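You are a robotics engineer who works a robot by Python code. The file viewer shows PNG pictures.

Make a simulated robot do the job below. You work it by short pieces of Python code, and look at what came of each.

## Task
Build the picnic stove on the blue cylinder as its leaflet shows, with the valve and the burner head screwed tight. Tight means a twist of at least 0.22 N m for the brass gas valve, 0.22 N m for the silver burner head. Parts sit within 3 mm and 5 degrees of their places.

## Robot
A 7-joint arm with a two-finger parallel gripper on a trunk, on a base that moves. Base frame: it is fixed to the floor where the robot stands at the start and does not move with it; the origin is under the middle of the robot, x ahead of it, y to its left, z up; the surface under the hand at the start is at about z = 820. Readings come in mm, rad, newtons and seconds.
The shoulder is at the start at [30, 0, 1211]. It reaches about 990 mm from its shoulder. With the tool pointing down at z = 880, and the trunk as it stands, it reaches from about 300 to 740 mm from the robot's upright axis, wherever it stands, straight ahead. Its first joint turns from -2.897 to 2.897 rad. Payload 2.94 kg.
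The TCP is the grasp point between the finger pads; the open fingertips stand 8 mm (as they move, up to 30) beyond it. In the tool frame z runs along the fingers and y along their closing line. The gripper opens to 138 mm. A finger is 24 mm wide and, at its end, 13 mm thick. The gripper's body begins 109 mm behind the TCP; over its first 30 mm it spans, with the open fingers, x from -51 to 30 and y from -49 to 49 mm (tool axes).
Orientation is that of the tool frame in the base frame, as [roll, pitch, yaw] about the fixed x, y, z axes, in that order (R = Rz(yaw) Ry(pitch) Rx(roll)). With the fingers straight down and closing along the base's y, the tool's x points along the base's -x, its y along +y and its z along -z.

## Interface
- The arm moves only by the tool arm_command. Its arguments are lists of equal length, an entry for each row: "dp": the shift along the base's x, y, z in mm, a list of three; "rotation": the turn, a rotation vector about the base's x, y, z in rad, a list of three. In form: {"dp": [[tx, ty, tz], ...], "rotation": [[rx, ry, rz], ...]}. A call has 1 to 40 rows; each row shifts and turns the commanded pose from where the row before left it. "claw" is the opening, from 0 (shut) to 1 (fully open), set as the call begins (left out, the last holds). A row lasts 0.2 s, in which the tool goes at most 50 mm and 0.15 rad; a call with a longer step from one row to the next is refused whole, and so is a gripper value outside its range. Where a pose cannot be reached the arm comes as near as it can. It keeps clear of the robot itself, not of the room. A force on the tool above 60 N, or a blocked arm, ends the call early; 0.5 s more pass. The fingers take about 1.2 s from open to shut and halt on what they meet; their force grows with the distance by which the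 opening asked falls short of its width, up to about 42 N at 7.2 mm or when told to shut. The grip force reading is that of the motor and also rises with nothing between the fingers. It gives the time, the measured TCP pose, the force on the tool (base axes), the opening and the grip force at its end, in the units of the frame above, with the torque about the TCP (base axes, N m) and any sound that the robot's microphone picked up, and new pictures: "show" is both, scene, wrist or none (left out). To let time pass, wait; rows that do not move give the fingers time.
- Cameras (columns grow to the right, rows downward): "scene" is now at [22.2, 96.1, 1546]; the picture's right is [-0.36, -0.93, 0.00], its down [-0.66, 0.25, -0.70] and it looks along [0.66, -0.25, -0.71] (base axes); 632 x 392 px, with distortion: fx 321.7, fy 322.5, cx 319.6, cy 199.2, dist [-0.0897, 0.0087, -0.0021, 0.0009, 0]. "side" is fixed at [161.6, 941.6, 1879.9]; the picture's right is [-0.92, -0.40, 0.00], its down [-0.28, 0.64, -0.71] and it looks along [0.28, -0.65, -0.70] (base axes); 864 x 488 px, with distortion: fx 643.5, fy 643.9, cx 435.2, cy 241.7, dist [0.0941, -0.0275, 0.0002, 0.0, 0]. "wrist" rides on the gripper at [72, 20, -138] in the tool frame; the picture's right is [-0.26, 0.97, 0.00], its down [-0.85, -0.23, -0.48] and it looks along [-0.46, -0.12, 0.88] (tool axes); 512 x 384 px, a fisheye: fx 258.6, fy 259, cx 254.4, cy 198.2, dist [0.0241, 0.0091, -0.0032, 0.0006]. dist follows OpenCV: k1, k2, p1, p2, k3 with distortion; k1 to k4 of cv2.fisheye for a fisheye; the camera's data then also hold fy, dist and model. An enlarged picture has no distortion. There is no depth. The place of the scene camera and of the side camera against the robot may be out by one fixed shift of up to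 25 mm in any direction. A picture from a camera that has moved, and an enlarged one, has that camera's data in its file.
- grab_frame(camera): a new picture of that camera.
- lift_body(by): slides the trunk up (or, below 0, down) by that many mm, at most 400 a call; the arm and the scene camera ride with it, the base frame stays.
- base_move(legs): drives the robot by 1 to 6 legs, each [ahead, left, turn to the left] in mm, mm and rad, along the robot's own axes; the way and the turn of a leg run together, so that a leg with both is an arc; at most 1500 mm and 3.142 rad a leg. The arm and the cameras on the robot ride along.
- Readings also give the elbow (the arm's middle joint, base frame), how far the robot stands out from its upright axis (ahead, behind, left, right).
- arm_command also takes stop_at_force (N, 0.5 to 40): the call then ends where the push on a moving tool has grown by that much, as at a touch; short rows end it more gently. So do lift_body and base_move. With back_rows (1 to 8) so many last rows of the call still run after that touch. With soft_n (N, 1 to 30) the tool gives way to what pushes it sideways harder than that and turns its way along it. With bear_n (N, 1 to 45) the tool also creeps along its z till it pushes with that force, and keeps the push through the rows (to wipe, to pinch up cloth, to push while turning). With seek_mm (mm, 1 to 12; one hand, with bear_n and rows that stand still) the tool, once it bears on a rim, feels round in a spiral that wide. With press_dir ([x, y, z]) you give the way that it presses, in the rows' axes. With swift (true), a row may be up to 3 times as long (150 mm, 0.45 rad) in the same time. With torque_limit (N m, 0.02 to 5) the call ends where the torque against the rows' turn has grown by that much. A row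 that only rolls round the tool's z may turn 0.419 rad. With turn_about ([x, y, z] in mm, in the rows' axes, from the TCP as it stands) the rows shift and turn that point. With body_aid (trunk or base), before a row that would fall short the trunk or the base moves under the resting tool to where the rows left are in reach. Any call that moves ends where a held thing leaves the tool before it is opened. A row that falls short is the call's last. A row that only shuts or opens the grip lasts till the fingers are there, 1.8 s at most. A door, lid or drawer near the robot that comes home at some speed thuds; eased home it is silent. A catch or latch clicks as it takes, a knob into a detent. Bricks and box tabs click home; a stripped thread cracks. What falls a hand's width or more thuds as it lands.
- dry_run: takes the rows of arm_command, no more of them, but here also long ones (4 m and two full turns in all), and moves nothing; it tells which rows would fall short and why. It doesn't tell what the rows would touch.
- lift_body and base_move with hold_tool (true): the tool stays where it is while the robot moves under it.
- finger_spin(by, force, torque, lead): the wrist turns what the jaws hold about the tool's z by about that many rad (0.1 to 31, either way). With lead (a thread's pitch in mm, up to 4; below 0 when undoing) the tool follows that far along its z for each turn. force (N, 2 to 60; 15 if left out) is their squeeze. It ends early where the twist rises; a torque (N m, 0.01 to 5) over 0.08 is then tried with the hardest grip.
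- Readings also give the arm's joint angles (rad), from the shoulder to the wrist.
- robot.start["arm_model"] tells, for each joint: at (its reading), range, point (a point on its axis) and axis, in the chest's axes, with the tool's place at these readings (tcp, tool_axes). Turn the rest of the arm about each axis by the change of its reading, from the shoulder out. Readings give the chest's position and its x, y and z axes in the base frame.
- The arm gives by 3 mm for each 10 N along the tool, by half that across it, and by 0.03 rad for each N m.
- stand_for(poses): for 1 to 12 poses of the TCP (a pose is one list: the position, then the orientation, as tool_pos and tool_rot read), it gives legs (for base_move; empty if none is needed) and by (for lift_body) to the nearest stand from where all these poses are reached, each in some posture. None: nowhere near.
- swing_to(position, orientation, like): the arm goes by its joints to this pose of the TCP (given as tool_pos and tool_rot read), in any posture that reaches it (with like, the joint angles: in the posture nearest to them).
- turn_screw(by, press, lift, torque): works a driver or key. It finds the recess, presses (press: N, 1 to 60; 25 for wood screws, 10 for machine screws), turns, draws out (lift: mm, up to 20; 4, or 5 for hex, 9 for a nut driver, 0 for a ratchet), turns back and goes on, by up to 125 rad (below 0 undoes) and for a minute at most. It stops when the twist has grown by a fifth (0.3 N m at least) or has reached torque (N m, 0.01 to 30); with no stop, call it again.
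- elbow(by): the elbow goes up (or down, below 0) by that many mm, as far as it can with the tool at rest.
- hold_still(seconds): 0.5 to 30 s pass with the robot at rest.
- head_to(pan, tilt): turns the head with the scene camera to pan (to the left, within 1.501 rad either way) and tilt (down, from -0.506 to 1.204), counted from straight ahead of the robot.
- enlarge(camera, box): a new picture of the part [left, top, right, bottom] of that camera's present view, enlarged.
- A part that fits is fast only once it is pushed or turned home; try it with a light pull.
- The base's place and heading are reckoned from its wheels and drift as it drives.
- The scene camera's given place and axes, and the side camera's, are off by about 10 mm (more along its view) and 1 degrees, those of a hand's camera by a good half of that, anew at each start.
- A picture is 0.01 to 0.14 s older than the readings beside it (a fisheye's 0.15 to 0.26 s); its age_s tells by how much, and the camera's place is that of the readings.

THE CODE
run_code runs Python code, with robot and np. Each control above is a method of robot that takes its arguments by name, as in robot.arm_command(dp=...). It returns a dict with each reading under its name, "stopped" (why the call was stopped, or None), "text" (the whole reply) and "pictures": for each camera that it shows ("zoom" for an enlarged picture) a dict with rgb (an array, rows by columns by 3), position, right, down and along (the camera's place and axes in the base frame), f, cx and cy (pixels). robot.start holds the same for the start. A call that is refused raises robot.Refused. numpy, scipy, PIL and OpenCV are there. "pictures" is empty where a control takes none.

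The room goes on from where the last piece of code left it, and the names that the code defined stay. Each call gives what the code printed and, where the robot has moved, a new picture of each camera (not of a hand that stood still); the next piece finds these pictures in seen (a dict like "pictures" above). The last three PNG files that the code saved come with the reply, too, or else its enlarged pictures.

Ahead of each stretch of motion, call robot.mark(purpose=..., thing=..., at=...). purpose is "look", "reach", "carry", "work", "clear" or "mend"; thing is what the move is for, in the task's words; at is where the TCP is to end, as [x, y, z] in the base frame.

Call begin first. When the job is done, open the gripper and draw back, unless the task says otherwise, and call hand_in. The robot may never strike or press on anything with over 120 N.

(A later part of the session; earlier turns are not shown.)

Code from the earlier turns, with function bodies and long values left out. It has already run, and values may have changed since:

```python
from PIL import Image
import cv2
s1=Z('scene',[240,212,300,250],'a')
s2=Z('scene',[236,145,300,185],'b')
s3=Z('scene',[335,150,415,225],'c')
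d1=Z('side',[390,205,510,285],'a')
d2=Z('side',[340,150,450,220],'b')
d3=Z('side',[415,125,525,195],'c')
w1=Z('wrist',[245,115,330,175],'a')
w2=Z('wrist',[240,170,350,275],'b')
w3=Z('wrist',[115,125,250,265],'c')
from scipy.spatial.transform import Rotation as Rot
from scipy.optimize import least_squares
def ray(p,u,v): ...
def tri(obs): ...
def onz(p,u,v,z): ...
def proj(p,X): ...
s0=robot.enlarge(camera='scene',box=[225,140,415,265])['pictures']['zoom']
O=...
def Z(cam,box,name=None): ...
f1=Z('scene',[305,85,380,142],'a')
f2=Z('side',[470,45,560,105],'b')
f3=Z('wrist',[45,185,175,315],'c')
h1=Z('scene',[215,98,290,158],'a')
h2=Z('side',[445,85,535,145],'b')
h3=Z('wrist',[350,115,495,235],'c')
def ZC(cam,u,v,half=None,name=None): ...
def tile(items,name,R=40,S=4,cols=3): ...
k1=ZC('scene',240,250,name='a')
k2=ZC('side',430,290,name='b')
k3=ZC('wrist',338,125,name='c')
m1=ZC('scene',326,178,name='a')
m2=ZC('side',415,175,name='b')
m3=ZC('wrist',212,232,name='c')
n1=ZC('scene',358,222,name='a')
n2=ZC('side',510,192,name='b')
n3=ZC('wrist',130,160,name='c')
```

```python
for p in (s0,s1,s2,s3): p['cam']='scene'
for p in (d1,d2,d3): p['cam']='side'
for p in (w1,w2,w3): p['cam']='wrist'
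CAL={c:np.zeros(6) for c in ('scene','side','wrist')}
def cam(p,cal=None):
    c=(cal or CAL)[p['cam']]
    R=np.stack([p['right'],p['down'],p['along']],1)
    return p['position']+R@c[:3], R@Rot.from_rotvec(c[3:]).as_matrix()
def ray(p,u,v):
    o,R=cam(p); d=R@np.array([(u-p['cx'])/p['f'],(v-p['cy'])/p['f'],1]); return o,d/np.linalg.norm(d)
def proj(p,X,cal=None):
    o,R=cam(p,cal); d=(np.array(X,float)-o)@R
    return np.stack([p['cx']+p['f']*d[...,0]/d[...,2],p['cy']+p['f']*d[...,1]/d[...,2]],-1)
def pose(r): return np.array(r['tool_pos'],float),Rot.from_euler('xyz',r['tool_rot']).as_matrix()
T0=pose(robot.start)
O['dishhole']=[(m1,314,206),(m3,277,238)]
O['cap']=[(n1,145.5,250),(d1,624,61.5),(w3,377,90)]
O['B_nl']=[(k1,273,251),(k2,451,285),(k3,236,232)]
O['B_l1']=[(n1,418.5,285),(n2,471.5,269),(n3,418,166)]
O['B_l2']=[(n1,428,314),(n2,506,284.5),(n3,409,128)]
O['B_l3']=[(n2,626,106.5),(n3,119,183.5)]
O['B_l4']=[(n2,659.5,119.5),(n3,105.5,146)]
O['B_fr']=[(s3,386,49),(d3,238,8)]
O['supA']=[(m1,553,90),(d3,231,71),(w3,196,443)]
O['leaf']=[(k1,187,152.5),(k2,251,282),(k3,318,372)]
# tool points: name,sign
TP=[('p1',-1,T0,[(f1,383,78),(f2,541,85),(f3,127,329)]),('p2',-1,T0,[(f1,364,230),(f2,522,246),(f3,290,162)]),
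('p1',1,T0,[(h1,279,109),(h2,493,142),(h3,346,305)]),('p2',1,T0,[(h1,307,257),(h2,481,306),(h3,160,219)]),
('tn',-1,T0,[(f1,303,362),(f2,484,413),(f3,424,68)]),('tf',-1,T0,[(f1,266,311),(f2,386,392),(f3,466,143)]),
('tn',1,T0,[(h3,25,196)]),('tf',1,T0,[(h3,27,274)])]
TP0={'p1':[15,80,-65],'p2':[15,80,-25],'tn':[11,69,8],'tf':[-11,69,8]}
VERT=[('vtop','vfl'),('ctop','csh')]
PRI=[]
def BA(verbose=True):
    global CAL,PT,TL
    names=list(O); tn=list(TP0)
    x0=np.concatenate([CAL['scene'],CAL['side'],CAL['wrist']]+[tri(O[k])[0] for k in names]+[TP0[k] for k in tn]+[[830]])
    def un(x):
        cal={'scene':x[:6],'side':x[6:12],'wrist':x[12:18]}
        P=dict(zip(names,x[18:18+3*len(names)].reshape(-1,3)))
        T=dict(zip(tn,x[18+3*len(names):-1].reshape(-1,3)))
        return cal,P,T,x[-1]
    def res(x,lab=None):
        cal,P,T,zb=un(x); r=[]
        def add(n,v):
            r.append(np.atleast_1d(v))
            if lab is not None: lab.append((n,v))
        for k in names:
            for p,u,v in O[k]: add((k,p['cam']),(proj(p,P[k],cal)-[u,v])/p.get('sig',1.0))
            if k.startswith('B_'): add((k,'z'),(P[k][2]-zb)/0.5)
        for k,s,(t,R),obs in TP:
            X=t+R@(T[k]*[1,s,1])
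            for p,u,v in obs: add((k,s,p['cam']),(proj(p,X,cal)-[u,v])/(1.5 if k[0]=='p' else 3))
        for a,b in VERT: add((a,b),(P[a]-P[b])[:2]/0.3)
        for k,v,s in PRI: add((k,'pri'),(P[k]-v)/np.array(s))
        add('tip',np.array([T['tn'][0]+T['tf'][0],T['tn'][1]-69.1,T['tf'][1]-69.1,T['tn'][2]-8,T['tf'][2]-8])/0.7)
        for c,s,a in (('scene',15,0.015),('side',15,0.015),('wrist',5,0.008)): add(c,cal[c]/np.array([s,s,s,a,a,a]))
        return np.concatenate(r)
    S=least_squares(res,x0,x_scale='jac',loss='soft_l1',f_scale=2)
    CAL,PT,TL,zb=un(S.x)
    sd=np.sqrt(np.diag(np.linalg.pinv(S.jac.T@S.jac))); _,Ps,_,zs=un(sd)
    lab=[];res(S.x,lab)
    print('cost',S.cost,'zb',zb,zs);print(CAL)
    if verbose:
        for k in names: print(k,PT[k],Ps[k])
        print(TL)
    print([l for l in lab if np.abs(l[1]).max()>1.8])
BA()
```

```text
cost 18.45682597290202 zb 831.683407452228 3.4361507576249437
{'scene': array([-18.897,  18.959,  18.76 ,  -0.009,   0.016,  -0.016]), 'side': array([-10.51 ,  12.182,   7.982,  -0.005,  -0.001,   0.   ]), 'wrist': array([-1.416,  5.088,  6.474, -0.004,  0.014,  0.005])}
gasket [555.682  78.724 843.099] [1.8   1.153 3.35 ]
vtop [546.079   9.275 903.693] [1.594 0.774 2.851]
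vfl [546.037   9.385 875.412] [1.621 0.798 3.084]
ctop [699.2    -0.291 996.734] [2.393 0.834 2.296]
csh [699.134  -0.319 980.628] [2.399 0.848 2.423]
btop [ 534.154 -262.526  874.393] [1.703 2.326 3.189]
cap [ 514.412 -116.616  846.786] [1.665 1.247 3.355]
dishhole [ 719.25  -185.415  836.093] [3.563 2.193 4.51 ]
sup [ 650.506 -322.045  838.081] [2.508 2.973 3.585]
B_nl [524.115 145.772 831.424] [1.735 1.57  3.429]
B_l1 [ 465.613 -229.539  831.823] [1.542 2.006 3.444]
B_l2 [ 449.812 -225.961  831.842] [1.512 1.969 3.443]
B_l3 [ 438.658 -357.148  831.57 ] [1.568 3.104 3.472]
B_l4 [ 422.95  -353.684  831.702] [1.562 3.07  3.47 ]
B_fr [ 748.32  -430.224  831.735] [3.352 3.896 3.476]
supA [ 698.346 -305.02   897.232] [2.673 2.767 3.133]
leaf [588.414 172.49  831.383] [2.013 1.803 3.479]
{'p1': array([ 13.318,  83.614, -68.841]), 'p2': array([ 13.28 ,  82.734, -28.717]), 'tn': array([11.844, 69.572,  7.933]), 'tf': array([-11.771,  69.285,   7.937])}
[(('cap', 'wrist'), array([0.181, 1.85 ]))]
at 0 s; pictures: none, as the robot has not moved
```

```python
def circ(c,r,n=90,R=np.eye(3)):
    a=np.linspace(0,2*np.pi,n,endpoint=False); return np.array(c,float)+np.stack([r*np.cos(a),r*np.sin(a),0*a],1)@R.T
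def over(p,curves,box=None,S=3,col=(0,255,255)):
    uv=[proj(p,c) for c in curves]
    if box is None:
        a=np.vstack(uv); m=(a.min(0)+a.max(0))/2; h=(a.max(0)-a.min(0)).max()/2*1.25+5
        box=[int(m[0]-h),int(m[1]-h),int(2*h)]
    N=600; S=N/box[2]
    M=np.array([[S,0,-box[0]*S],[0,S,-box[1]*S]])
    im=cv2.warpAffine(p['rgb'],M,(N,N),flags=cv2.INTER_CUBIC)
    for c in uv:
        for q in np.atleast_2d(c): cv2.circle(im,tuple(np.round((q-box[:2])*S*16).astype(int)),14,col,-1,cv2.LINE_AA,4)
    return im
def show(ims,name): Image.fromarray(np.hstack(ims)).save(name+'.png')
def rad(p,u,v,C): return np.linalg.norm((onz(p,u,v,C[2])-C)[:2])
print('gasket',[rad(s1,*q,PT['gasket']) for q in [(107,293),(214,289),(127,293),(194,290)]])
print('flange',[rad(s1,*q,PT['vfl']) for q in [(357,170),(492,168)]])
print('stem',[rad(s1,*q,PT['vtop']-[0,0,2]) for q in [(387,101),(448,99)]])
print('stud',[rad(s2,*q,PT['ctop']-[0,0,2]) for q in [(256,104),(320,102)]])
print('sh',[rad(s2,*q,PT['csh']-[0,0,1]) for q in [(239,149),(348,147)]])
print('burner',[rad(d3,*q,PT['btop']) for q in [(545,297),(675,297),(562,297),(658,297)]])
print('cap',[rad(d1,*q,PT['cap']-[0,0,2]) for q in [(563,66),(685,66)]])
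print('sup',[rad(d3,*q,PT['sup']) for q in [(306,207),(423,207),(345,207),(385,207)]])
print('dishhole',[rad(m3,*q,PT['dishhole']) for q in [(259,238),(295,238),(190,236),(364,238)]])
V=PT['vfl'][:2]
cs=[circ([*V,903.7],6),circ([*V,902.5],7),circ([*V,875.4],15.7),circ([*V,873],15.7),circ([*V,852],11),circ([*V,852],15.6),circ([*V,832],15.6)]
show([over(p,cs) for p in (s1,d1,w1)],'a')
C=PT['ctop'][:2]
cs=[circ([*C,996.7],7),circ([*C,995.5],8.3),circ([*C,980.6],13.5),circ([*C,966],14.5)]
show([over(p,cs) for p in (s2,d2,w2)],'b')
G=PT['gasket'][:2]
cs=[circ([*G,843.1],13.5),circ([*G,843.1],8.6),circ([*G,840.1],13.5)]
show([over(p,cs) for p in (s1,d1,w1)],'c')
print('knob',tri([(s1,553,193),(w1,95,273)]))
print('rail',[onz(w1,*q,840) for q in [(330,193),(330,209),(446,187),(446,204),(328,246),(328,262),(443,239),(443,255)]])
```

```text
gasket [np.float64(13.514327022928937), np.float64(13.598959251445628), np.float64(8.437481695653418), np.float64(8.528798924053596)]
flange [np.float64(16.935561137549225), np.float64(17.010901939954397)]
stem [np.float64(7.59825092016319), np.float64(7.375318004512547)]
stud [np.float64(8.572606242153782), np.float64(8.544917434508932)]
sh [np.float64(14.801150596398264), np.float64(14.729311102051739)]
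burner [np.float64(23.023805975985834), np.float64(22.99419875119092), np.float64(17.006487029589817), np.float64(16.977150733100373)]
cap [np.float64(23.65621703419724), np.float64(23.39595083428293)]
sup [np.float64(22.119931770884524), np.float64(21.82699752322647), np.float64(7.482466300921449), np.float64(7.5653262215467745)]
dishhole [np.float64(7.459214481585473), np.float64(7.461159178555857), np.float64(35.93521223702543), np.float64(36.097589879567)]
knob (array([539.631, -21.862, 859.441]), array([0.046, 0.046]))
rail [array([539.69 ,  61.602, 840.   ]), array([545.106,  60.66 , 840.   ]), array([548.077, 100.173, 840.   ]), array([553.876,  99.389, 840.   ]), array([557.667,  57.773, 840.   ]), array([563.275,  56.795, 840.   ]), array([565.746,  96.738, 840.   ]), array([571.391,  95.969, 840.   ])]
at 0 s; pictures: a.png, b.png, c.png
```

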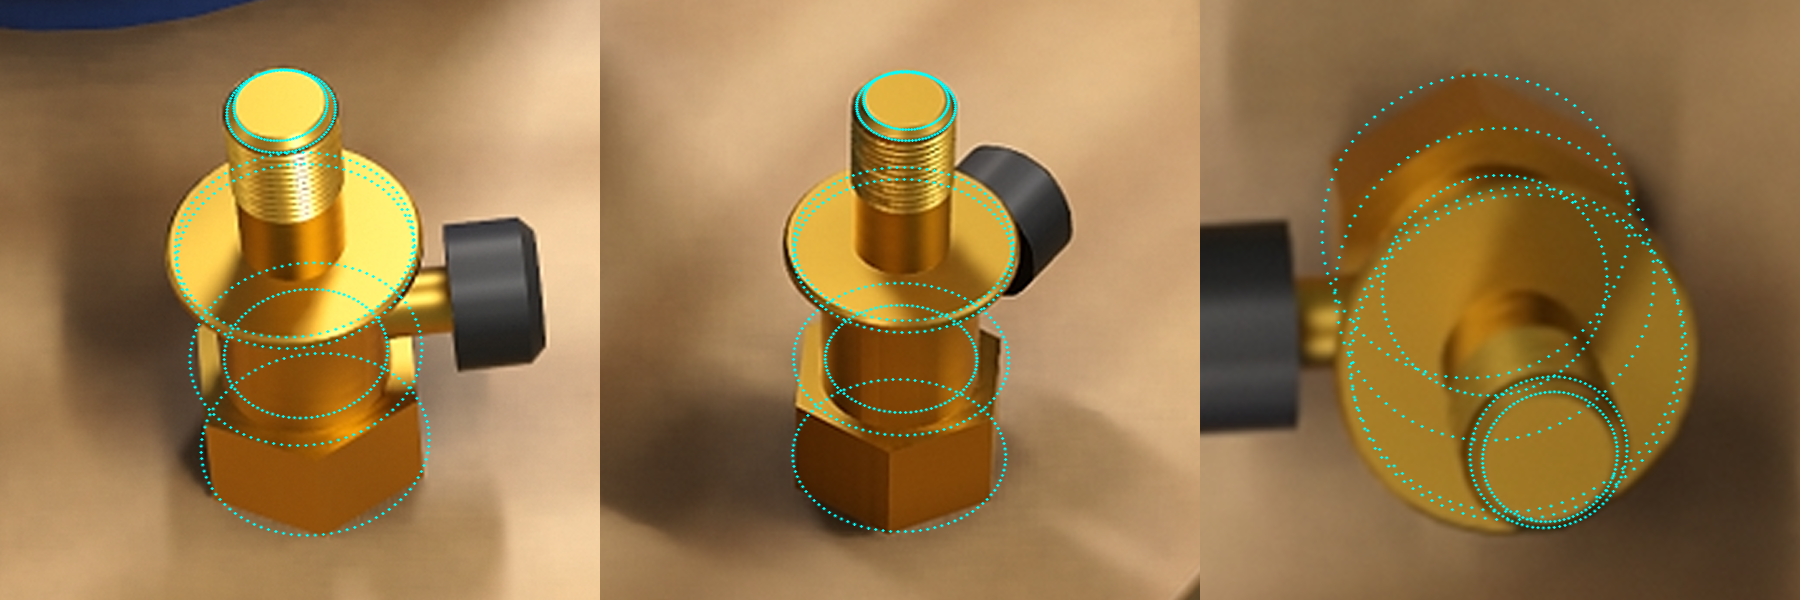

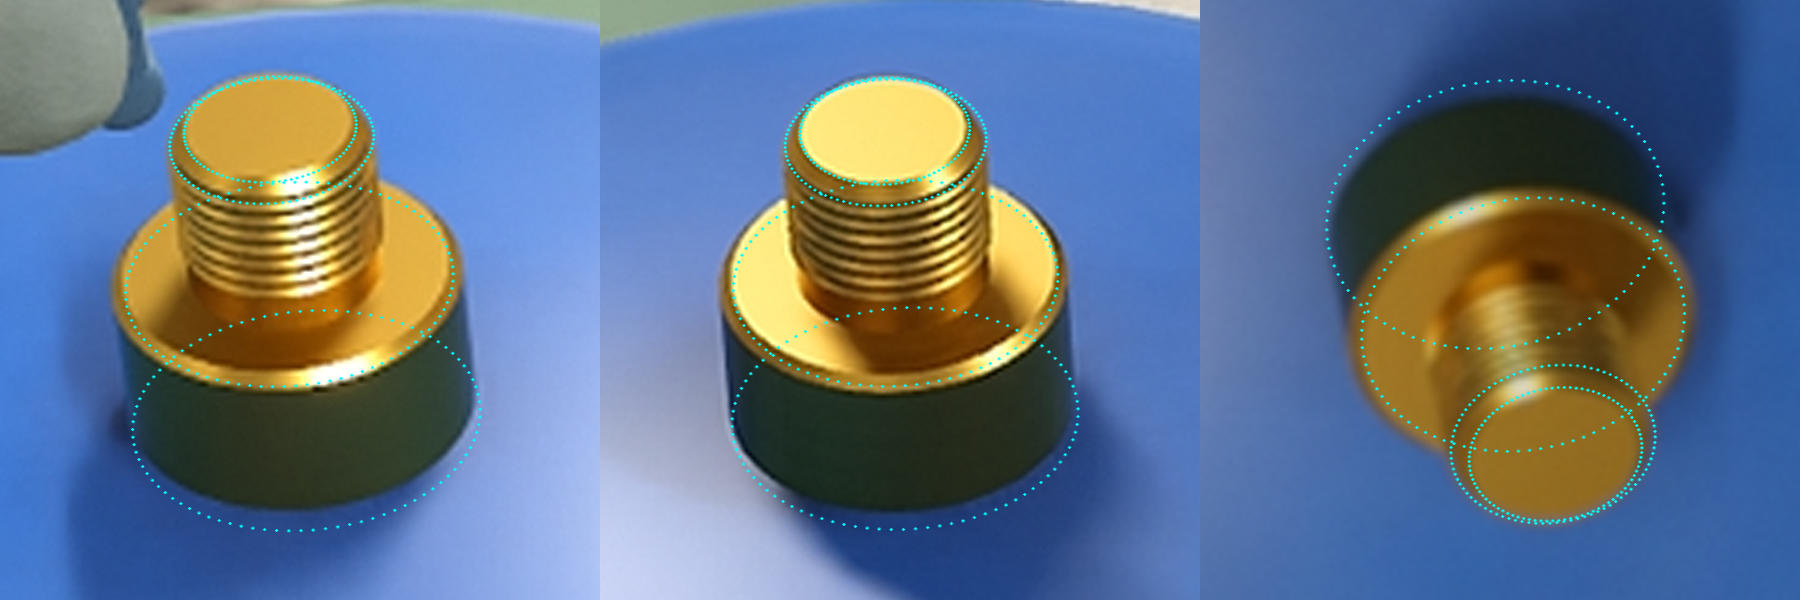

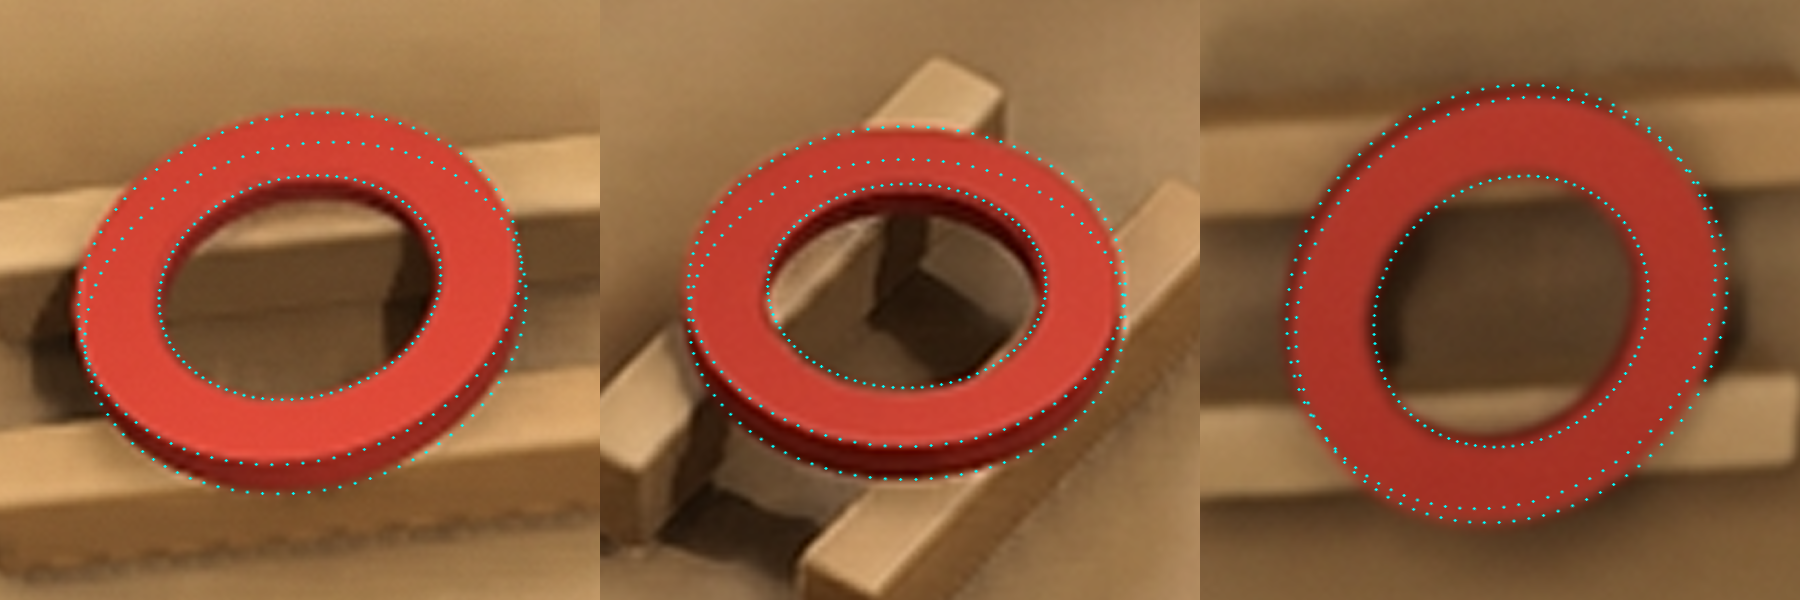

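```python
def RD(psi): return Rot.from_euler('z',np.radians(psi)).as_matrix()@np.diag([-1.,1,-1])
def EU(psi): return list(Rot.from_matrix(RD(psi)).as_euler('xyz'))
poses=[[556,79,868]+EU(78),[699,0,1165]+EU(0),[699,0,1010]+EU(0),[546,9,880]+EU(78),[719,-185,855]+EU(78),[719,-185,1090]+EU(78),[650,-322,863]+EU(0),[534,-262,890]+EU(0),[514,-116,865]+EU(0)]
print(robot.stand_for(poses=[[float(a) for a in p] for p in poses])['text'])
n=np.array([np.cos(np.radians(-12)),np.sin(np.radians(-12)),0])
for q in [(k3,0,56),(k3,511,28),(n2,840,152),(n2,555,485)]:
    X=onz(*q,820);print(X,X@n)
Z('side',[480,150,864,488],'a')
# dish rim
from itertools import product
pts=[(m3,116,255),(m3,424,268),(m3,270,140),(m3,277,385),(m1,195,185),(m1,436,178),(m1,315,101),(m1,317,263),(d2,740,165),(d2,570,56),(m2,430,141)]
S=least_squares(lambda x:[rad(*q,x[:3])-x[3] for q in pts],[719,-185,855,60]);print(S.x,S.fun)
```

```text
legs: [[150.0, -75.0, 0.0]]
by: 0.0
[441.946  70.773 820.   ] 417.5739485858246
[481.555 253.857 820.   ] 418.2521661439215
[ 349.073 -377.662  820.   ] 419.96483328648065
[ 398.609 -133.921  820.   ] 417.7421986744525
[ 720.766 -186.366  853.801   62.269] [-0.273 -0.099 -1.276 -0.062  0.166 -0.091  0.232  0.712  0.842 -0.095
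 -0.057]
at 0 s; pictures: scene, wrist, side, a.png
```

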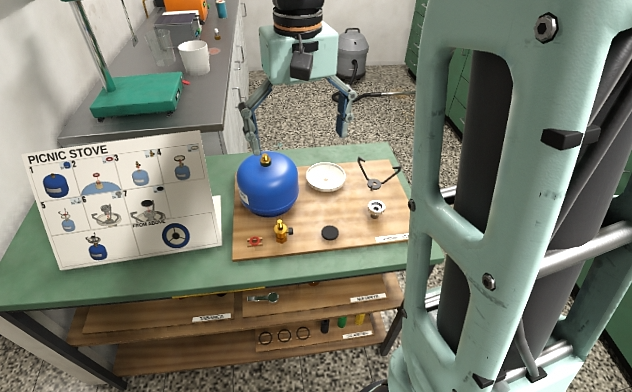

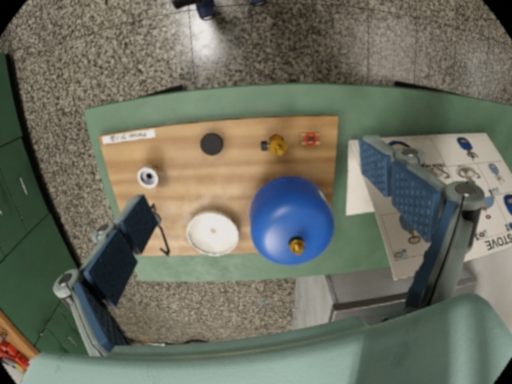

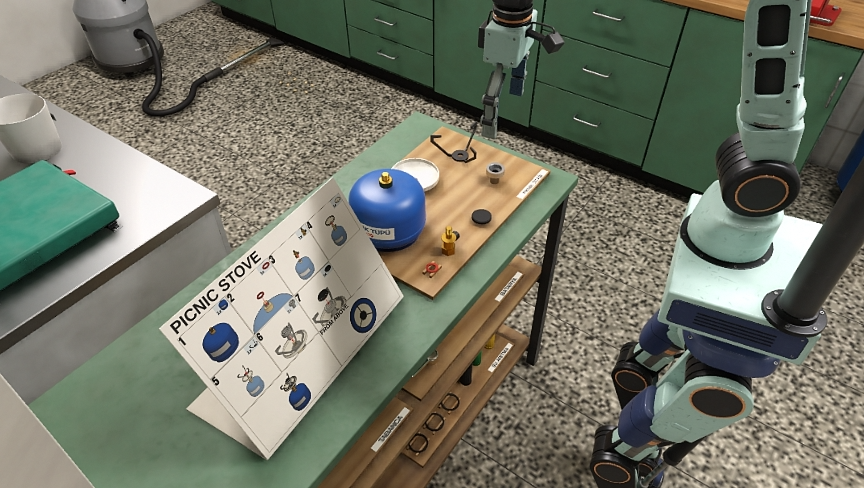

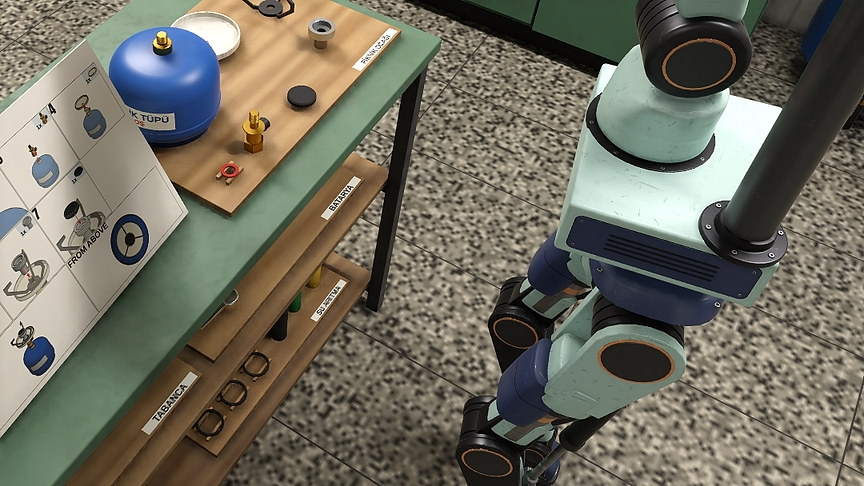

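```python
robot.mark(purpose='reach',thing='red gasket',at=[556,-21,1206])
r=robot.base_move(legs=[[100,0,0]]);print(r['text'])
```

```text
clock: 1.4
tool_pos: [554.7, -19.5, 1207.1]
tool_rot: [-3.141, 0.001, -3.14]
force: [-0.8, 0.3, 0.7]
moment: [0.01, 0.0, -0.02]
finger_gap: 138.3
grip_force: 0.1
joint angles: [-0.229, 0.152, -0.311, 1.766, 0.051, 1.232, -0.094]
elbow: [215.5, 8.3, 1562.8]
trunk travel left (down, up): [-431.0, 23.0]
robot x, y, heading: [95.5, 1.4, 0.002]
stands out: [508.0, 283.0, 283.0, 283.0]
chest position: [99.5, -0.7, 1210.8]
chest axes: [[1.0, 0.0013, -0.0004], [-0.0013, 1.0, 0.0], [0.0004, 0.0, 1.0]]
head pan, tilt: [-0.363, 0.789]
at 1 s; pictures: scene, wrist, side
```

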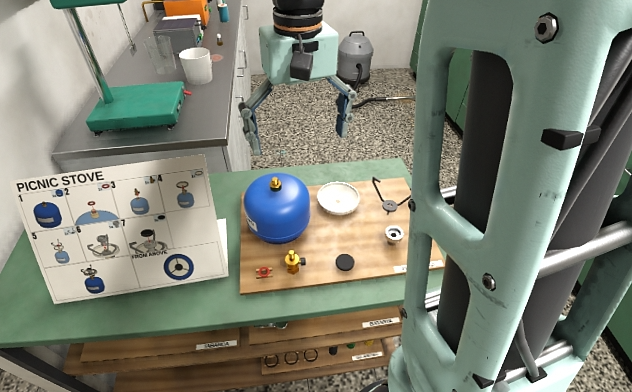

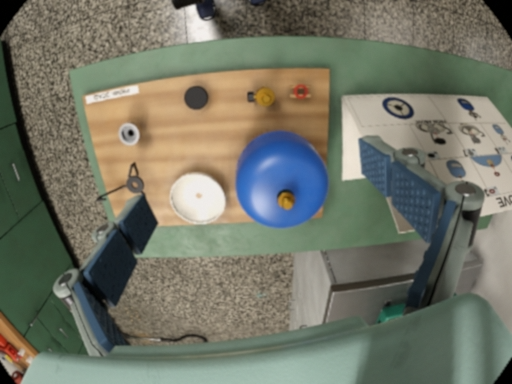

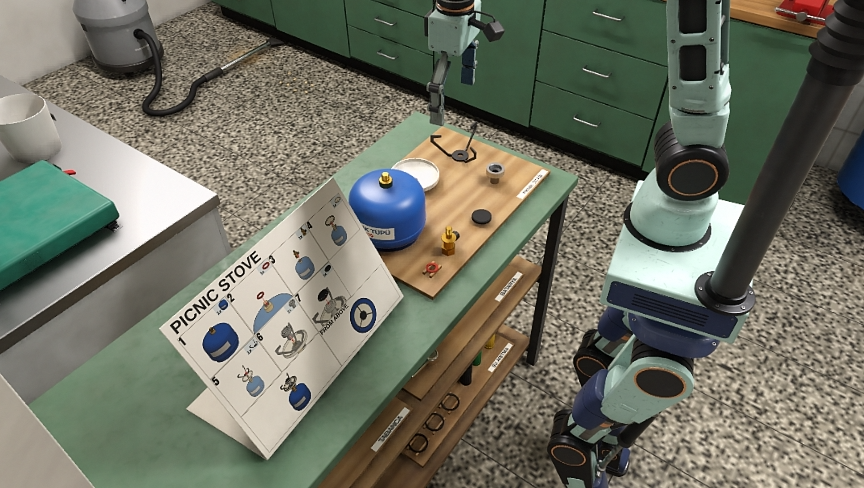

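```python
T1=pose(r); last=r
for c in seen: print(c,{k:v for k,v in seen[c].items() if k in('position','right','along')})
def fullproj(c,X):
    p=dict(robot.grab_frame(camera=c)['pictures'][c]);p['cam']=c
    o,R=cam(p); d=((np.array(X,float)-o)@R).reshape(1,1,3)
    K=np.array([[p['f'],0,p['cx']],[0,p['fy'],p['cy']],[0,0,1.]])
    if c=='wrist': return cv2.fisheye.projectPoints(d,np.zeros(3),np.zeros(3),K,np.array(p['dist'],float))[0].ravel()
    return cv2.projectPoints(d,np.zeros(3),np.zeros(3),K,np.array(p['dist'],float))[0].ravel()
def ZX(c,X,half=None,name=None): return ZC(c,*fullproj(c,X),half=half,name=name)
def rect(p,X,h,s=0.1):
    g=np.arange(-int(round(h/s)),int(round(h/s))+1)*s
    P=np.stack(np.broadcast_arrays(X[0]-g[:,None],X[1]-g[None,:],X[2]),-1)
    uv=proj(p,P).astype(np.float32)
    return cv2.remap(p['rgb'],uv[...,0],uv[...,1],cv2.INTER_CUBIC)
HS={'gasket':15,'vtop':7,'ctop':8,'cap':25,'btop':24,'dishhole':10,'sup':10,'B_l1':5,'B_l2':4,'B_l3':5,'B_l4':4,'csh':15,'vfl':18}
def match(k,p,ref,sr=6):
    X=onz(*ref,PT[k][2]); h=HS[k]
    a=rect(ref[0],X,h);b=rect(p,X,h+sr)
    mk=np.zeros(a.shape[:2],np.uint8);cv2.circle(mk,(a.shape[0]//2,)*2,a.shape[0]//2,1,-1)
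    m=cv2.matchTemplate(b,a,cv2.TM_CCOEFF_NORMED,mask=mk);_,sc,_,(j,i)=cv2.minMaxLoc(m)
    d=np.array([sr-i*0.1,sr-j*0.1,0]);print(k,p['cam'],round(sc,2),d)
    return (p,*proj(p,X+d))
new=[]
for c in('scene','wrist'):
    for k in ['gasket','vtop','ctop','cap','btop','dishhole','B_l1','B_l2']+(['sup'] if c=='scene' else ['B_l3','B_l4','sup']):
        p=ZX(c,PT[k]); ref=([o for o in O[k] if o[0]['cam']==c] or O[k][-1:])[0]
        new.append((k,match(k,p,ref)))
tile([o for k,o in new],'a',R=50,S=3,cols=5)
```

```text
scene {'position': array([ 121.1,   96.5, 1546. ]), 'right': array([-0.354, -0.935,  0.   ]), 'along': array([ 0.658, -0.249, -0.71 ])}
wrist {'position': array([ 481.7,    1. , 1344.1]), 'right': array([0.26 , 0.966, 0.002]), 'along': array([ 0.459, -0.122, -0.88 ])}
side {'position': array([ 161.6,  941.6, 1879.9]), 'right': array([-0.917, -0.398,  0.   ]), 'along': array([ 0.284, -0.654, -0.701])}
gasket scene 0.96 [-0.2  1.1  0. ]
vtop scene 0.93 [-0.3  1.1  0. ]
ctop scene 0.91 [-0.4  1.2  0. ]
cap scene 0.99 [-0.1  1.   0. ]
btop scene 0.91 [0.4 1.  0. ]
dishhole scene 0.99 [-0.2  1.2  0. ]
B_l1 scene 0.99 [-0.3  0.9  0. ]
B_l2 scene 0.99 [-0.4  1.1  0. ]
sup scene 0.46 [-5.2 -2.3  0. ]
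gasket wrist 0.94 [-1.2  1.3  0. ]
vtop wrist 0.94 [-1.1  1.5  0. ]
ctop wrist 0.85 [-1.4  1.5  0. ]
cap wrist 0.9 [-0.1  1.3  0. ]
btop wrist 0.84 [-0.1  1.6  0. ]
dishhole wrist 0.99 [-1.7  1.9  0. ]
B_l1 wrist 1.0 [-1.2  1.5  0. ]
B_l2 wrist 0.99 [-0.9  1.6  0. ]
B_l3 wrist 1.0 [-1.   1.4  0. ]
B_l4 wrist 0.99 [-1.1  1.4  0. ]
sup wrist 0.83 [-0.9  1.   0. ]
at 1 s; pictures: a.png
```

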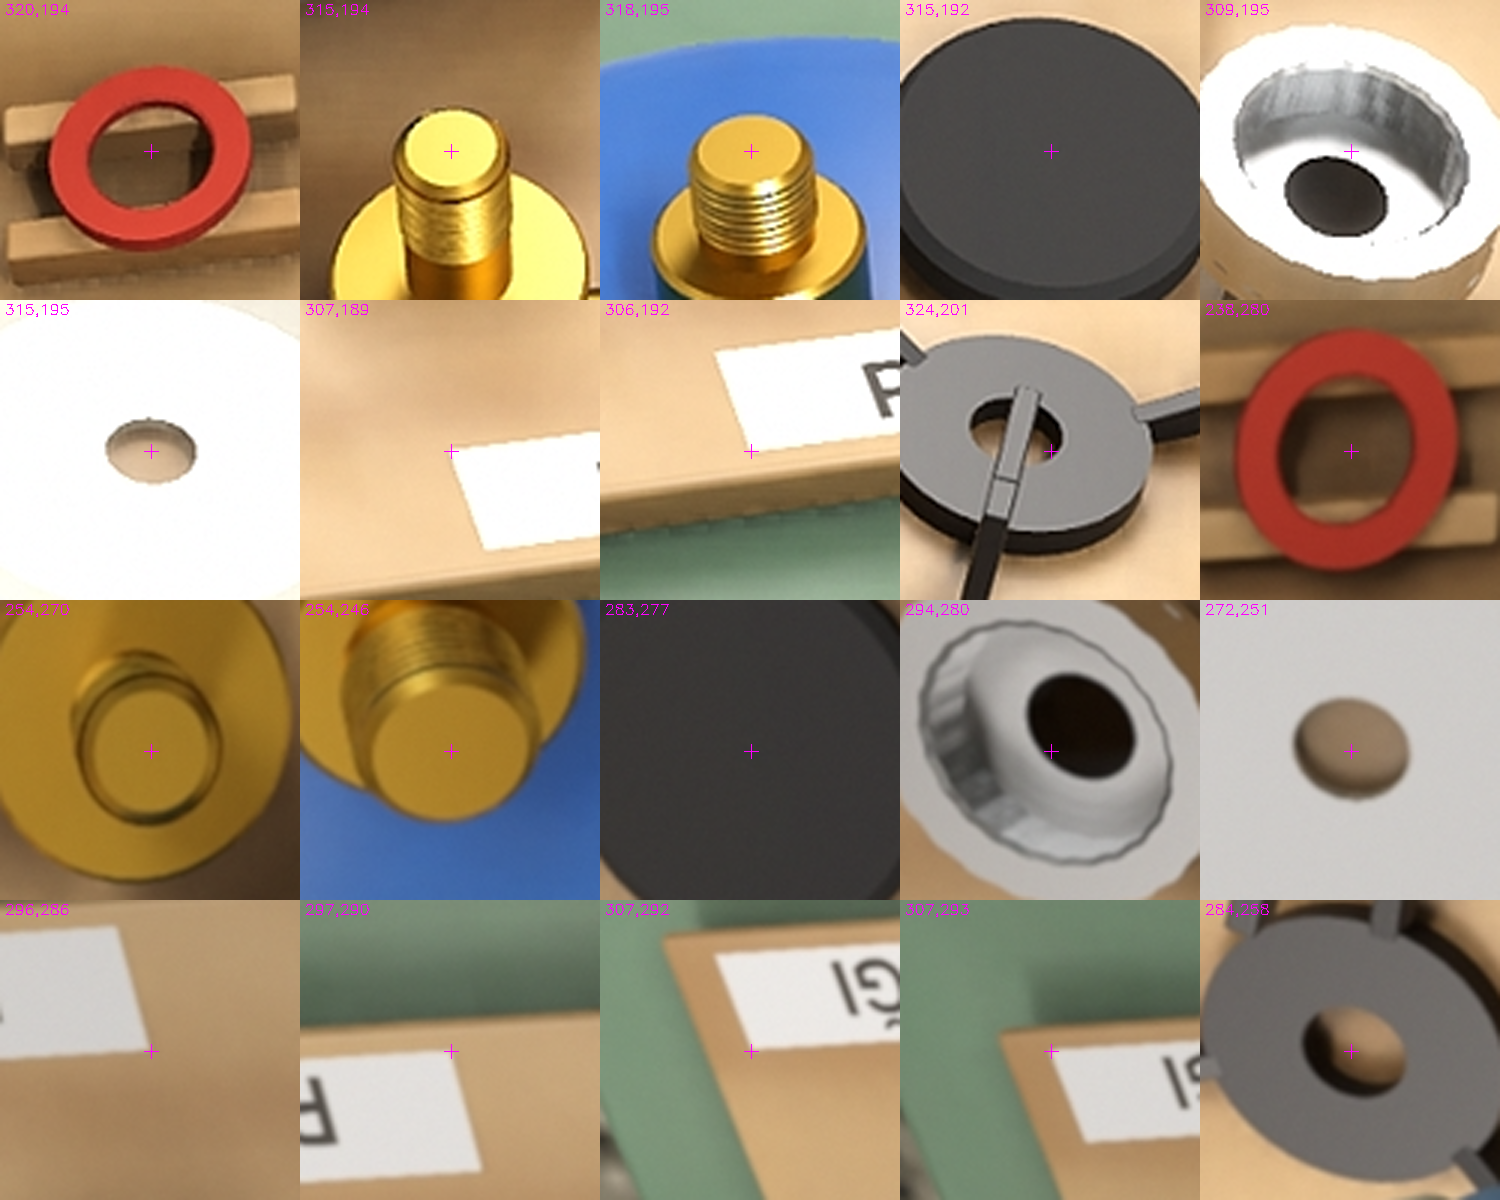

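```python
for k in O:
    for o in O[k]:
        if o[0]['cam']!='side': o[0]['ep']=0
        if o[0]['cam']=='wrist': o[0]['st']=0
for t in TP:
    for o in t[3]:
        if o[0]['cam']!='side': o[0]['ep']=0
        if o[0]['cam']=='wrist': o[0]['st']=0
for k,o in new:
    if k=='sup' and o[0]['cam']=='scene': continue
    if o[0]['cam']=='wrist': o[0]['st']=1
    if k in('cap','btop'): o[0]['sig']=2.5
    O[k].append(o)
ST=[T0,T1]
CP=np.array([554.7,-19.5,1206.7]);CR=RD(0)
def rows(way,R1,vmax=42,wmax=0.135,rf=(0,1),p0=None,R0=None,rnd=25,nmin=2):
    p0=CP if p0 is None else p0; R0=CR if R0 is None else R0
    W=[np.array(p0,float)]+[np.array(w,float) for w in way]
    pts=[W[0]]
    for i in range(1,len(W)-1):
        a,b,c=W[i-1:i+2];la=np.linalg.norm(a-b);lc=np.linalg.norm(c-b)
        A=b+(a-b)/la*min(rnd,la/2);Cc=b+(c-b)/lc*min(rnd,lc/2)
        pts+=[(1-t)**2*A+2*t*(1-t)*b+t*t*Cc for t in np.linspace(0,1,9)]
    pts=np.array(pts+[W[-1]]);s=np.r_[0,np.cumsum(np.linalg.norm(np.diff(pts,axis=0),axis=1)+1e-9)]
    rv=Rot.from_matrix(R1@R0.T).as_rotvec()
    def ease(t):
        g=np.linspace(0,1,201);v=np.minimum(1,np.minimum(g,1-g)/0.25);c=np.cumsum(v);c=(c-c[0])/(c[-1]-c[0]);return np.interp(t,g,c)
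    for n in range(nmin,41):
        t=np.linspace(0,1,n+1);e=ease(t)
        P=np.stack([np.interp(e*s[-1],s,pts[:,j]) for j in range(3)],1)
        er=ease(np.clip((t-rf[0])/(rf[1]-rf[0]),0,1))
        dp=np.diff(P,axis=0);dr=np.diff(er)[:,None]*rv
        if np.linalg.norm(dp,axis=1).max()<=vmax and np.linalg.norm(dr,axis=1).max()<=wmax: break
    return dp.tolist(),dr.tolist()
def rep(r):
    t,R=pose(r)
    print('stopped',r['stopped'],'t',r['clock'],'pos',t,'cmd',CP,'rot err',Rot.from_matrix(R@CR.T).as_rotvec(),'F',r['force'],'M',r['moment'],'gap',r['finger_gap'],r['grip_force'],'q',r['joint angles'],r['trunk travel left (down, up)'])
    ex=[l for l in r['text'].split('\n') if l.split(':')[0] not in robot.start]
    if ex: print(ex)
def go(way,R1=None,vmax=42,rf=(0,1),rnd=25,nmin=2,**kw):
    global CP,CR,last
    R1=CR if R1 is None else R1
    dp,dr=rows(way,R1,vmax=vmax,rf=rf,rnd=rnd,nmin=nmin)
    last=robot.arm_command(dp=dp,rotation=dr,**kw)
    CP=np.array(way[-1],float);CR=R1
    rep(last)
    if last['stopped']: CP=pose(last)[0]
    return last
tg=[555,80,905]
robot.mark(purpose='reach',thing='red gasket',at=tg)
r=go([[555,80,990],tg],RD(78),claw=45/138.3,rf=(0,0.9),rnd=40)
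```

```text
stopped None t 4.9 pos [555.3  80.2 904.5] cmd [555.  80. 905.] rot err [-0.004  0.006 -0.004] F [-0.5, -0.2, 0.1] M [0.0, -0.03, -0.01] gap 44.4 0.1 q [-0.166, 0.661, 0.023, 2.014, -0.031, 0.471, -1.147] [-431.0, 23.0]
["joints allow a turn about the tool's z of: [5.061, -2.793]"]
at 5 s; pictures: scene, wrist, side
```

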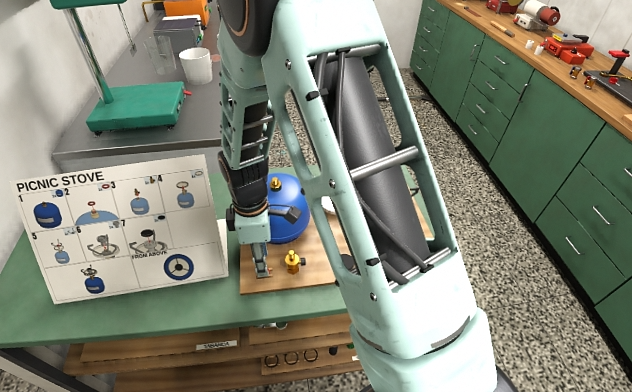

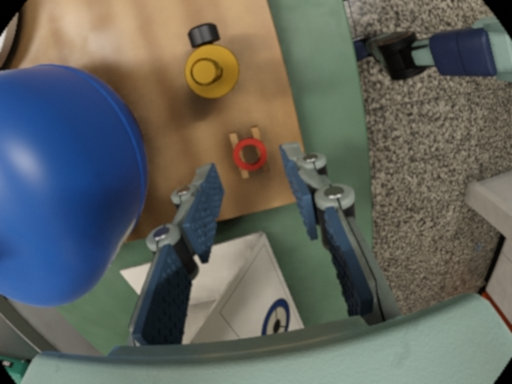

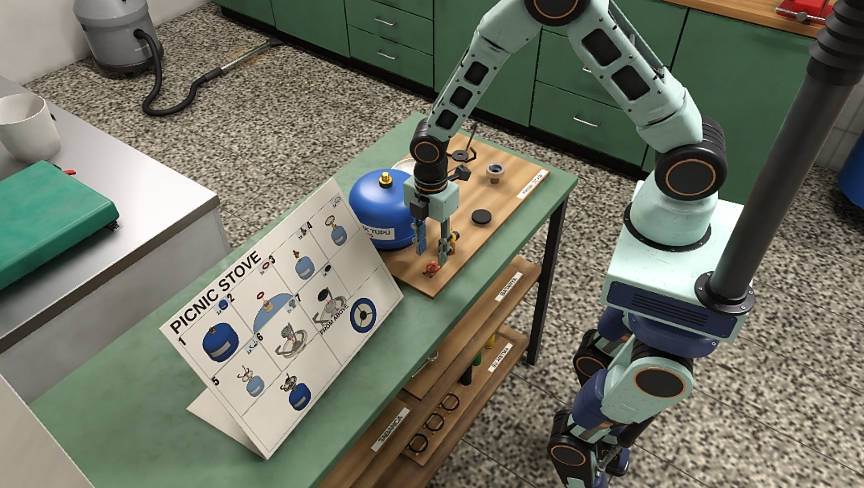

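```python
T2=pose(r);ST.append(T2)
a1=ZX('scene',[555,80,885],name='a');a2=ZX('side',[555,80,890],name='b');a3=Z('wrist',[140,85,365,310],'c');a3['st']=2
new=[]
for k in ['gasket','vtop','vfl']:
    p=ZX('wrist',PT[k]);p['st']=2; ref=[o for o in O[k] if o[0]['cam']=='wrist'][0]
    new.append((k,match(k,p,ref)))
```

```text
gasket wrist 0.82 [1.1 1.9 0. ]
vtop wrist 0.91 [0.7 2.3 0. ]
vfl wrist 0.57 [0.9 2.2 0. ]
at 5 s; pictures: a.png, b.png, c.png
```

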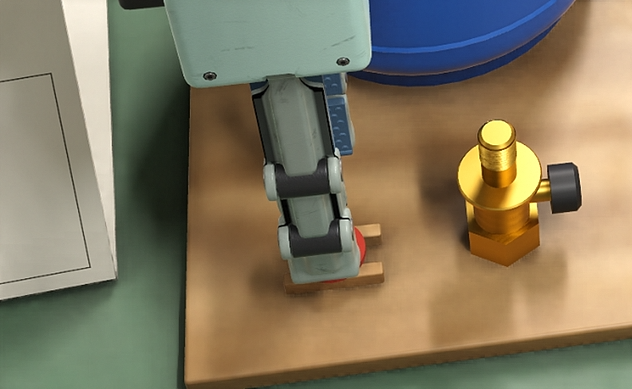

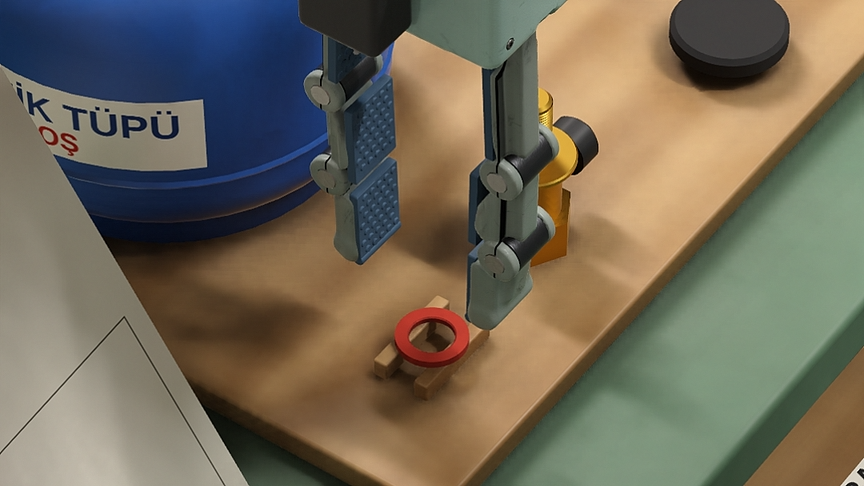

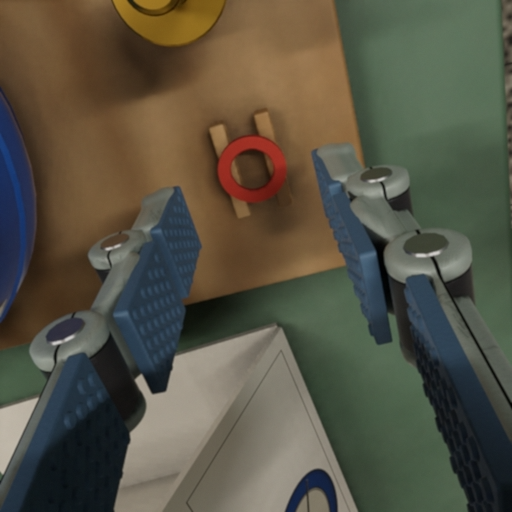

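```python
from scipy.ndimage import map_coordinates,gaussian_filter
EP=np.zeros(3); DS={}
def fixpose(o,R,ep,st,EP_,DS_):
    if st is not None and st in DS_:
        d=DS_[st];Q=Rot.from_rotvec(d[3:]).as_matrix();t=ST[st][0]
        o=t+d[:3]+Q@(o-t);R=Q@R
    if ep==0:
        Q=Rot.from_rotvec([0,0,EP_[2]]).as_matrix();o=Q@o+[EP_[0],EP_[1],0];R=Q@R
    return o,R
def cam(p,cal=None):
    cal=cal or CAL; c=cal[p['cam']]
    R=np.stack([p['right'],p['down'],p['along']],1)
    return fixpose(p['position']+R@c[:3], R@Rot.from_rotvec(c[3:]).as_matrix(),p.get('ep'),p.get('st'),cal.get('EP',EP),cal.get('DS',DS))
def edges(p,c,r,w=1.0,arc=None,R=np.eye(3),n=120,ch=None):
    a=np.linspace(0,2*np.pi,n,endpoint=False)
    if arc is not None: a=np.concatenate([np.radians(np.arange(x,y,360/n)) for x,y in arc])
    rr=r+np.linspace(-w,w,41)
    P=np.array(c,float)+np.stack([rr[None]*np.cos(a)[:,None],rr[None]*np.sin(a)[:,None],0*rr[None]*a[:,None]],-1)@R.T
    uv=proj(p,P);im=p['rgb'].astype(float)
    im=gaussian_filter(im,(0.7,0.7,0))
    v=np.stack([map_coordinates(im[...,k],[uv[...,1],uv[...,0]],order=3) for k in range(3)],-1)
    g=np.gradient(v,axis=1); g=np.linalg.norm(g,axis=-1) if ch is None else g@np.array(ch,float)
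    j=g.argmax(1);ok=(j>0)&(j<40)
    return uv[np.arange(len(a)),j][ok]
def onzs(p,uv,z):
    o,R=cam(p);d=np.c_[(uv[:,0]-p['cx'])/p['f'],(uv[:,1]-p['cy'])/p['f'],np.ones(len(uv))]@R.T
    return o+d*((z-o[2])/d[:,2])[:,None]
def fitc(p,c,r,w=1.0,arc=None,ch=None,fixr=False):
    c=np.array(c,float)
    for ww in (w,min(w,0.8)):
        P=onzs(p,edges(p,c,r,ww,arc,ch=ch),c[2])
        S=least_squares(lambda x:np.linalg.norm(P[:,:2]-x[:2],axis=1)-(r if fixr else x[2]),[c[0],c[1],r],loss='cauchy',f_scale=0.15)
        c[:2]=S.x[:2];r=S.x[2]
    print('fit',p['cam'],c,round(r,2),'mad',np.median(np.abs(S.fun)).round(3),len(P))
    return c,r
for (k,o),rr in zip(new,[13.5,5.9,17]):
    c,_=fitc(o[0],onz(*o,PT[k][2]),rr,0.6)
    o[0]['sig']=1.5
    O[k].append((o[0],*proj(o[0],c)) if k!='gasket' else o)
TP=[(k,(1,s),0,obs) for k,s,_,obs in TP]
TP+=[('p1',(-1,-1),2,[(a2,319,91)]),('p2',(-1,-1),2,[(a2,325,177)]),('p1',(-1,1),2,[(a2,497,182)]),('p2',(-1,1),2,[(a2,496,265)]),
('p1',(1,-1),2,[(a3,65,330)]),('p2',(1,-1),2,[(a3,116,241)]),('p1',(1,1),2,[(a3,426,244)]),('p2',(1,1),2,[(a3,376,174)]),
('tn',(1,-1),2,[(a3,179,186),(a2,400,226),(a1,353,153)]),('tf',(1,-1),2,[(a3,201,245),(a2,360,264)]),('tn',(1,1),2,[(a3,312,152)]),
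('sA',(1,1),0,[(f2,207,109)]),('sA',(1,1),2,[(a1,209,76),(a2,510,44)]),('sB',(1,1),0,[(f2,405,151)]),('sB',(1,1),2,[(a1,343,62)])]
TP0.update({'sA':[-23,49,-120],'sB':[23,49,-120]})
GAP={0:138.3,1:138.3,2:44.4}
def BA(verbose=True):
    global CAL,PT,TL,FG
    names=list(O); tn=list(TP0); ns=len(ST)
    x0=np.concatenate([CAL['scene'],CAL['side'],CAL['wrist']]+[tri(O[k])[0] for k in names]+[TP0[k] for k in tn]+[[832,0,0,0]]+[[0]*6+[GAP[i],0 if GAP[i]>130 else 21] for i in range(ns)])
    i1=18+3*len(names);i2=i1+3*len(tn)
    def un(x):
        s=x[i2+4:].reshape(-1,8)
        cal={'scene':x[:6],'side':x[6:12],'wrist':x[12:18],'EP':x[i2+1:i2+4],'DS':{i:s[i,:6] for i in range(ns)}}
        return cal,dict(zip(names,x[18:i1].reshape(-1,3))),dict(zip(tn,x[i1:i2].reshape(-1,3))),x[i2],s[:,6:]
    def res(x,lab=None):
        cal,P,T,zb,fg=un(x); r=[]
        def add(n,v):
            r.append(np.atleast_1d(v))
            if lab is not None: lab.append((n,v))
        for k in names:
            for p,u,v in O[k]: add((k,p['cam'],p.get('st')),(proj(p,P[k],cal)-[u,v])/p.get('sig',1.0))
            if k.startswith('B_'): add((k,'z'),(P[k][2]-zb)/0.5)
        for k,(sx,sy),st,obs in TP:
            t,R=fixpose(*ST[st],0 if st==0 else 1,st,cal['EP'],cal['DS'])
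            q=T[k]+(np.array([0,(fg[st,0]-138.3)/2,fg[st,1]]) if k[0]!='s' else 0)
            X=t+R@(q*[sx,sy,1])
            for p,u,v in obs: add((k,sx,sy,st,p['cam']),(proj(p,X,cal)-[u,v])/(1.2 if k[0]!='t' else 3))
        for a,b in VERT: add((a,b),(P[a]-P[b])[:2]/0.3)
        add('tip',np.array([T['tn'][0]+T['tf'][0],T['tn'][1]-69.1,T['tf'][1]-69.1,T['tn'][2]-8,T['tf'][2]-8])/0.7)
        add('ep',cal['EP']/[3,3,0.004]); add('fg0',fg[:2,1]/0.01)
        for i in range(ns): add(('ds',i),np.r_[cal['DS'][i]/[.4,.4,.4,.0012,.0012,.0012],(fg[i,0]-GAP[i])/0.5,(fg[i,1]-15)/100])
        for c,s,a in (('scene',15,0.015),('side',15,0.015),('wrist',5,0.008)): add(c,cal[c]/np.array([s,s,s,a,a,a]))
        return np.concatenate(r)
    S=least_squares(res,x0,x_scale='jac',loss='soft_l1',f_scale=2,max_nfev=25)
    CAL,PT,TL,zb,FG=un(S.x)
    sd=np.sqrt(np.diag(np.linalg.inv(S.jac.T@S.jac))); _,Ps,_,zs,_=un(sd)
    lab=[];res(S.x,lab)
    print('cost',S.cost,'zb',zb,zs,S.nfev);print(CAL,FG)
    if verbose:
        for k in names: print(k,PT[k],Ps[k])
        print(TL)
    print([l for l in lab if np.abs(l[1]).max()>1.8])
BA()
```

```text
fit wrist [556.434  80.497 843.099] 13.47 mad 0.017 120
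fit wrist [546.795  11.306 903.693] 5.79 mad 0.013 120
fit wrist [546.923  11.359 875.412] 16.4 mad 0.019 103
cost 38.44532525174503 zb 831.5339950918282 1.0415052912580574 13
{'scene': array([-18.761,  20.987,  17.17 ,  -0.006,   0.016,  -0.014]), 'side': array([-9.2  , 14.928,  4.568, -0.004, -0.002,  0.002]), 'wrist': array([-1.215,  4.503,  5.581, -0.007,  0.013,  0.006]), 'EP': array([-0.738,  0.86 ,  0.001]), 'DS': {0: array([ 0.03 ,  0.047, -0.163,  0.001,  0.   ,  0.   ]), 1: array([ 0.319,  0.028,  0.169,  0.   , -0.001, -0.   ]), 2: array([-0.367, -0.093,  0.019, -0.   ,  0.   , -0.   ])}} [[138.62   -0.   ]
 [138.3     0.   ]
 [ 44.383  20.992]]
gasket [555.995  80.442 842.865] [0.467 0.417 0.959]
vtop [546.093  10.755 903.437] [0.428 0.37  0.903]
vfl [546.137  10.884 875.167] [0.445 0.39  0.959]
ctop [699.116   1.196 997.214] [0.512 0.441 0.873]
csh [699.092   1.178 981.146] [0.526 0.475 0.899]
btop [ 534.156 -261.585  874.118] [0.774 1.038 1.248]
cap [ 514.345 -115.286  846.606] [0.671 0.678 1.152]
dishhole [ 718.79  -183.873  837.317] [1.241 0.998 1.878]
sup [ 650.835 -321.665  837.902] [0.913 1.322 1.444]
B_nl [524.128 147.618 831.254] [0.624 0.512 1.018]
B_l1 [ 465.372 -228.259  831.675] [0.7   0.783 1.074]
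B_l2 [ 449.638 -224.641  831.591] [0.704 0.772 1.071]
B_l3 [ 438.4   -356.015  831.423] [0.864 1.172 1.14 ]
B_l4 [ 422.628 -352.411  831.587] [0.871 1.16  1.136]
B_fr [ 748.979 -430.029  831.665] [1.172 1.568 1.14 ]
supA [ 698.53  -304.186  897.493] [0.984 1.317 1.321]
leaf [588.574 174.367 831.359] [0.605 0.561 1.062]
{'p1': array([ 13.746,  83.867, -69.169]), 'p2': array([ 13.53 ,  82.968, -28.886]), 'tn': array([11.815, 69.799,  7.907]), 'tf': array([-11.79 ,  69.636,   7.959]), 'sA': array([ -20.945,   47.361, -122.244]), 'sB': array([  21.395,   48.018, -122.632])}
[(('cap', 'wrist', 0), array([0.132, 1.856])), (('B_nl', 'wrist', 0), array([ 0.217, -2.053])), (('p1', -1, -1, 2, 'side'), array([1.712, 2.895])), (('p2', -1, -1, 2, 'side'), array([1.895, 1.156]))]
at 5 s; pictures: none, as the robot has not moved
```

```python
tg=[556,80.4,867.8]
robot.mark(purpose='reach',thing='red gasket',at=tg)
r=go([tg],vmax=16)
def claw(w,n=1):
    global last
    last=robot.arm_command(dp=[[0,0,0]]*n,rotation=[[0,0,0]]*n,claw=min(1,max(0,w/138.3)));rep(last);return last
r=claw(24.5)
a2=ZX('side',[556,80,860],name='a');a3=ZX('wrist',[556,80,843],half=(60,60),name='b')
```

```text
stopped None t 6.1 pos [556.8  81.2 866.6] cmd [556.   80.4 867.8] rot err [-0.004  0.006 -0.004] F [1.3, -0.2, -0.7] M [-0.03, 0.02, -0.02] gap 44.4 0.1 q [-0.168, 0.757, 0.021, 1.993, -0.038, 0.398, -1.14] [-431.0, 23.0]
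["joints allow a turn about the tool's z of: [5.061, -2.793]"]
stopped None t 6.6 pos [556.8  81.2 866.6] cmd [556.   80.4 867.8] rot err [-0.004  0.006 -0.004] F [0.4, 0.8, 0.0] M [0.02, 0.02, 0.01] gap 26.6 8.8 q [-0.168, 0.757, 0.021, 1.993, -0.038, 0.398, -1.14] [-431.0, 23.0]
['mean force: [0.26, -0.22, 0.13]', "joints allow a turn about the tool's z of: [5.061, -2.793]"]
at 7 s; pictures: scene, wrist, side, a.png, b.png
```

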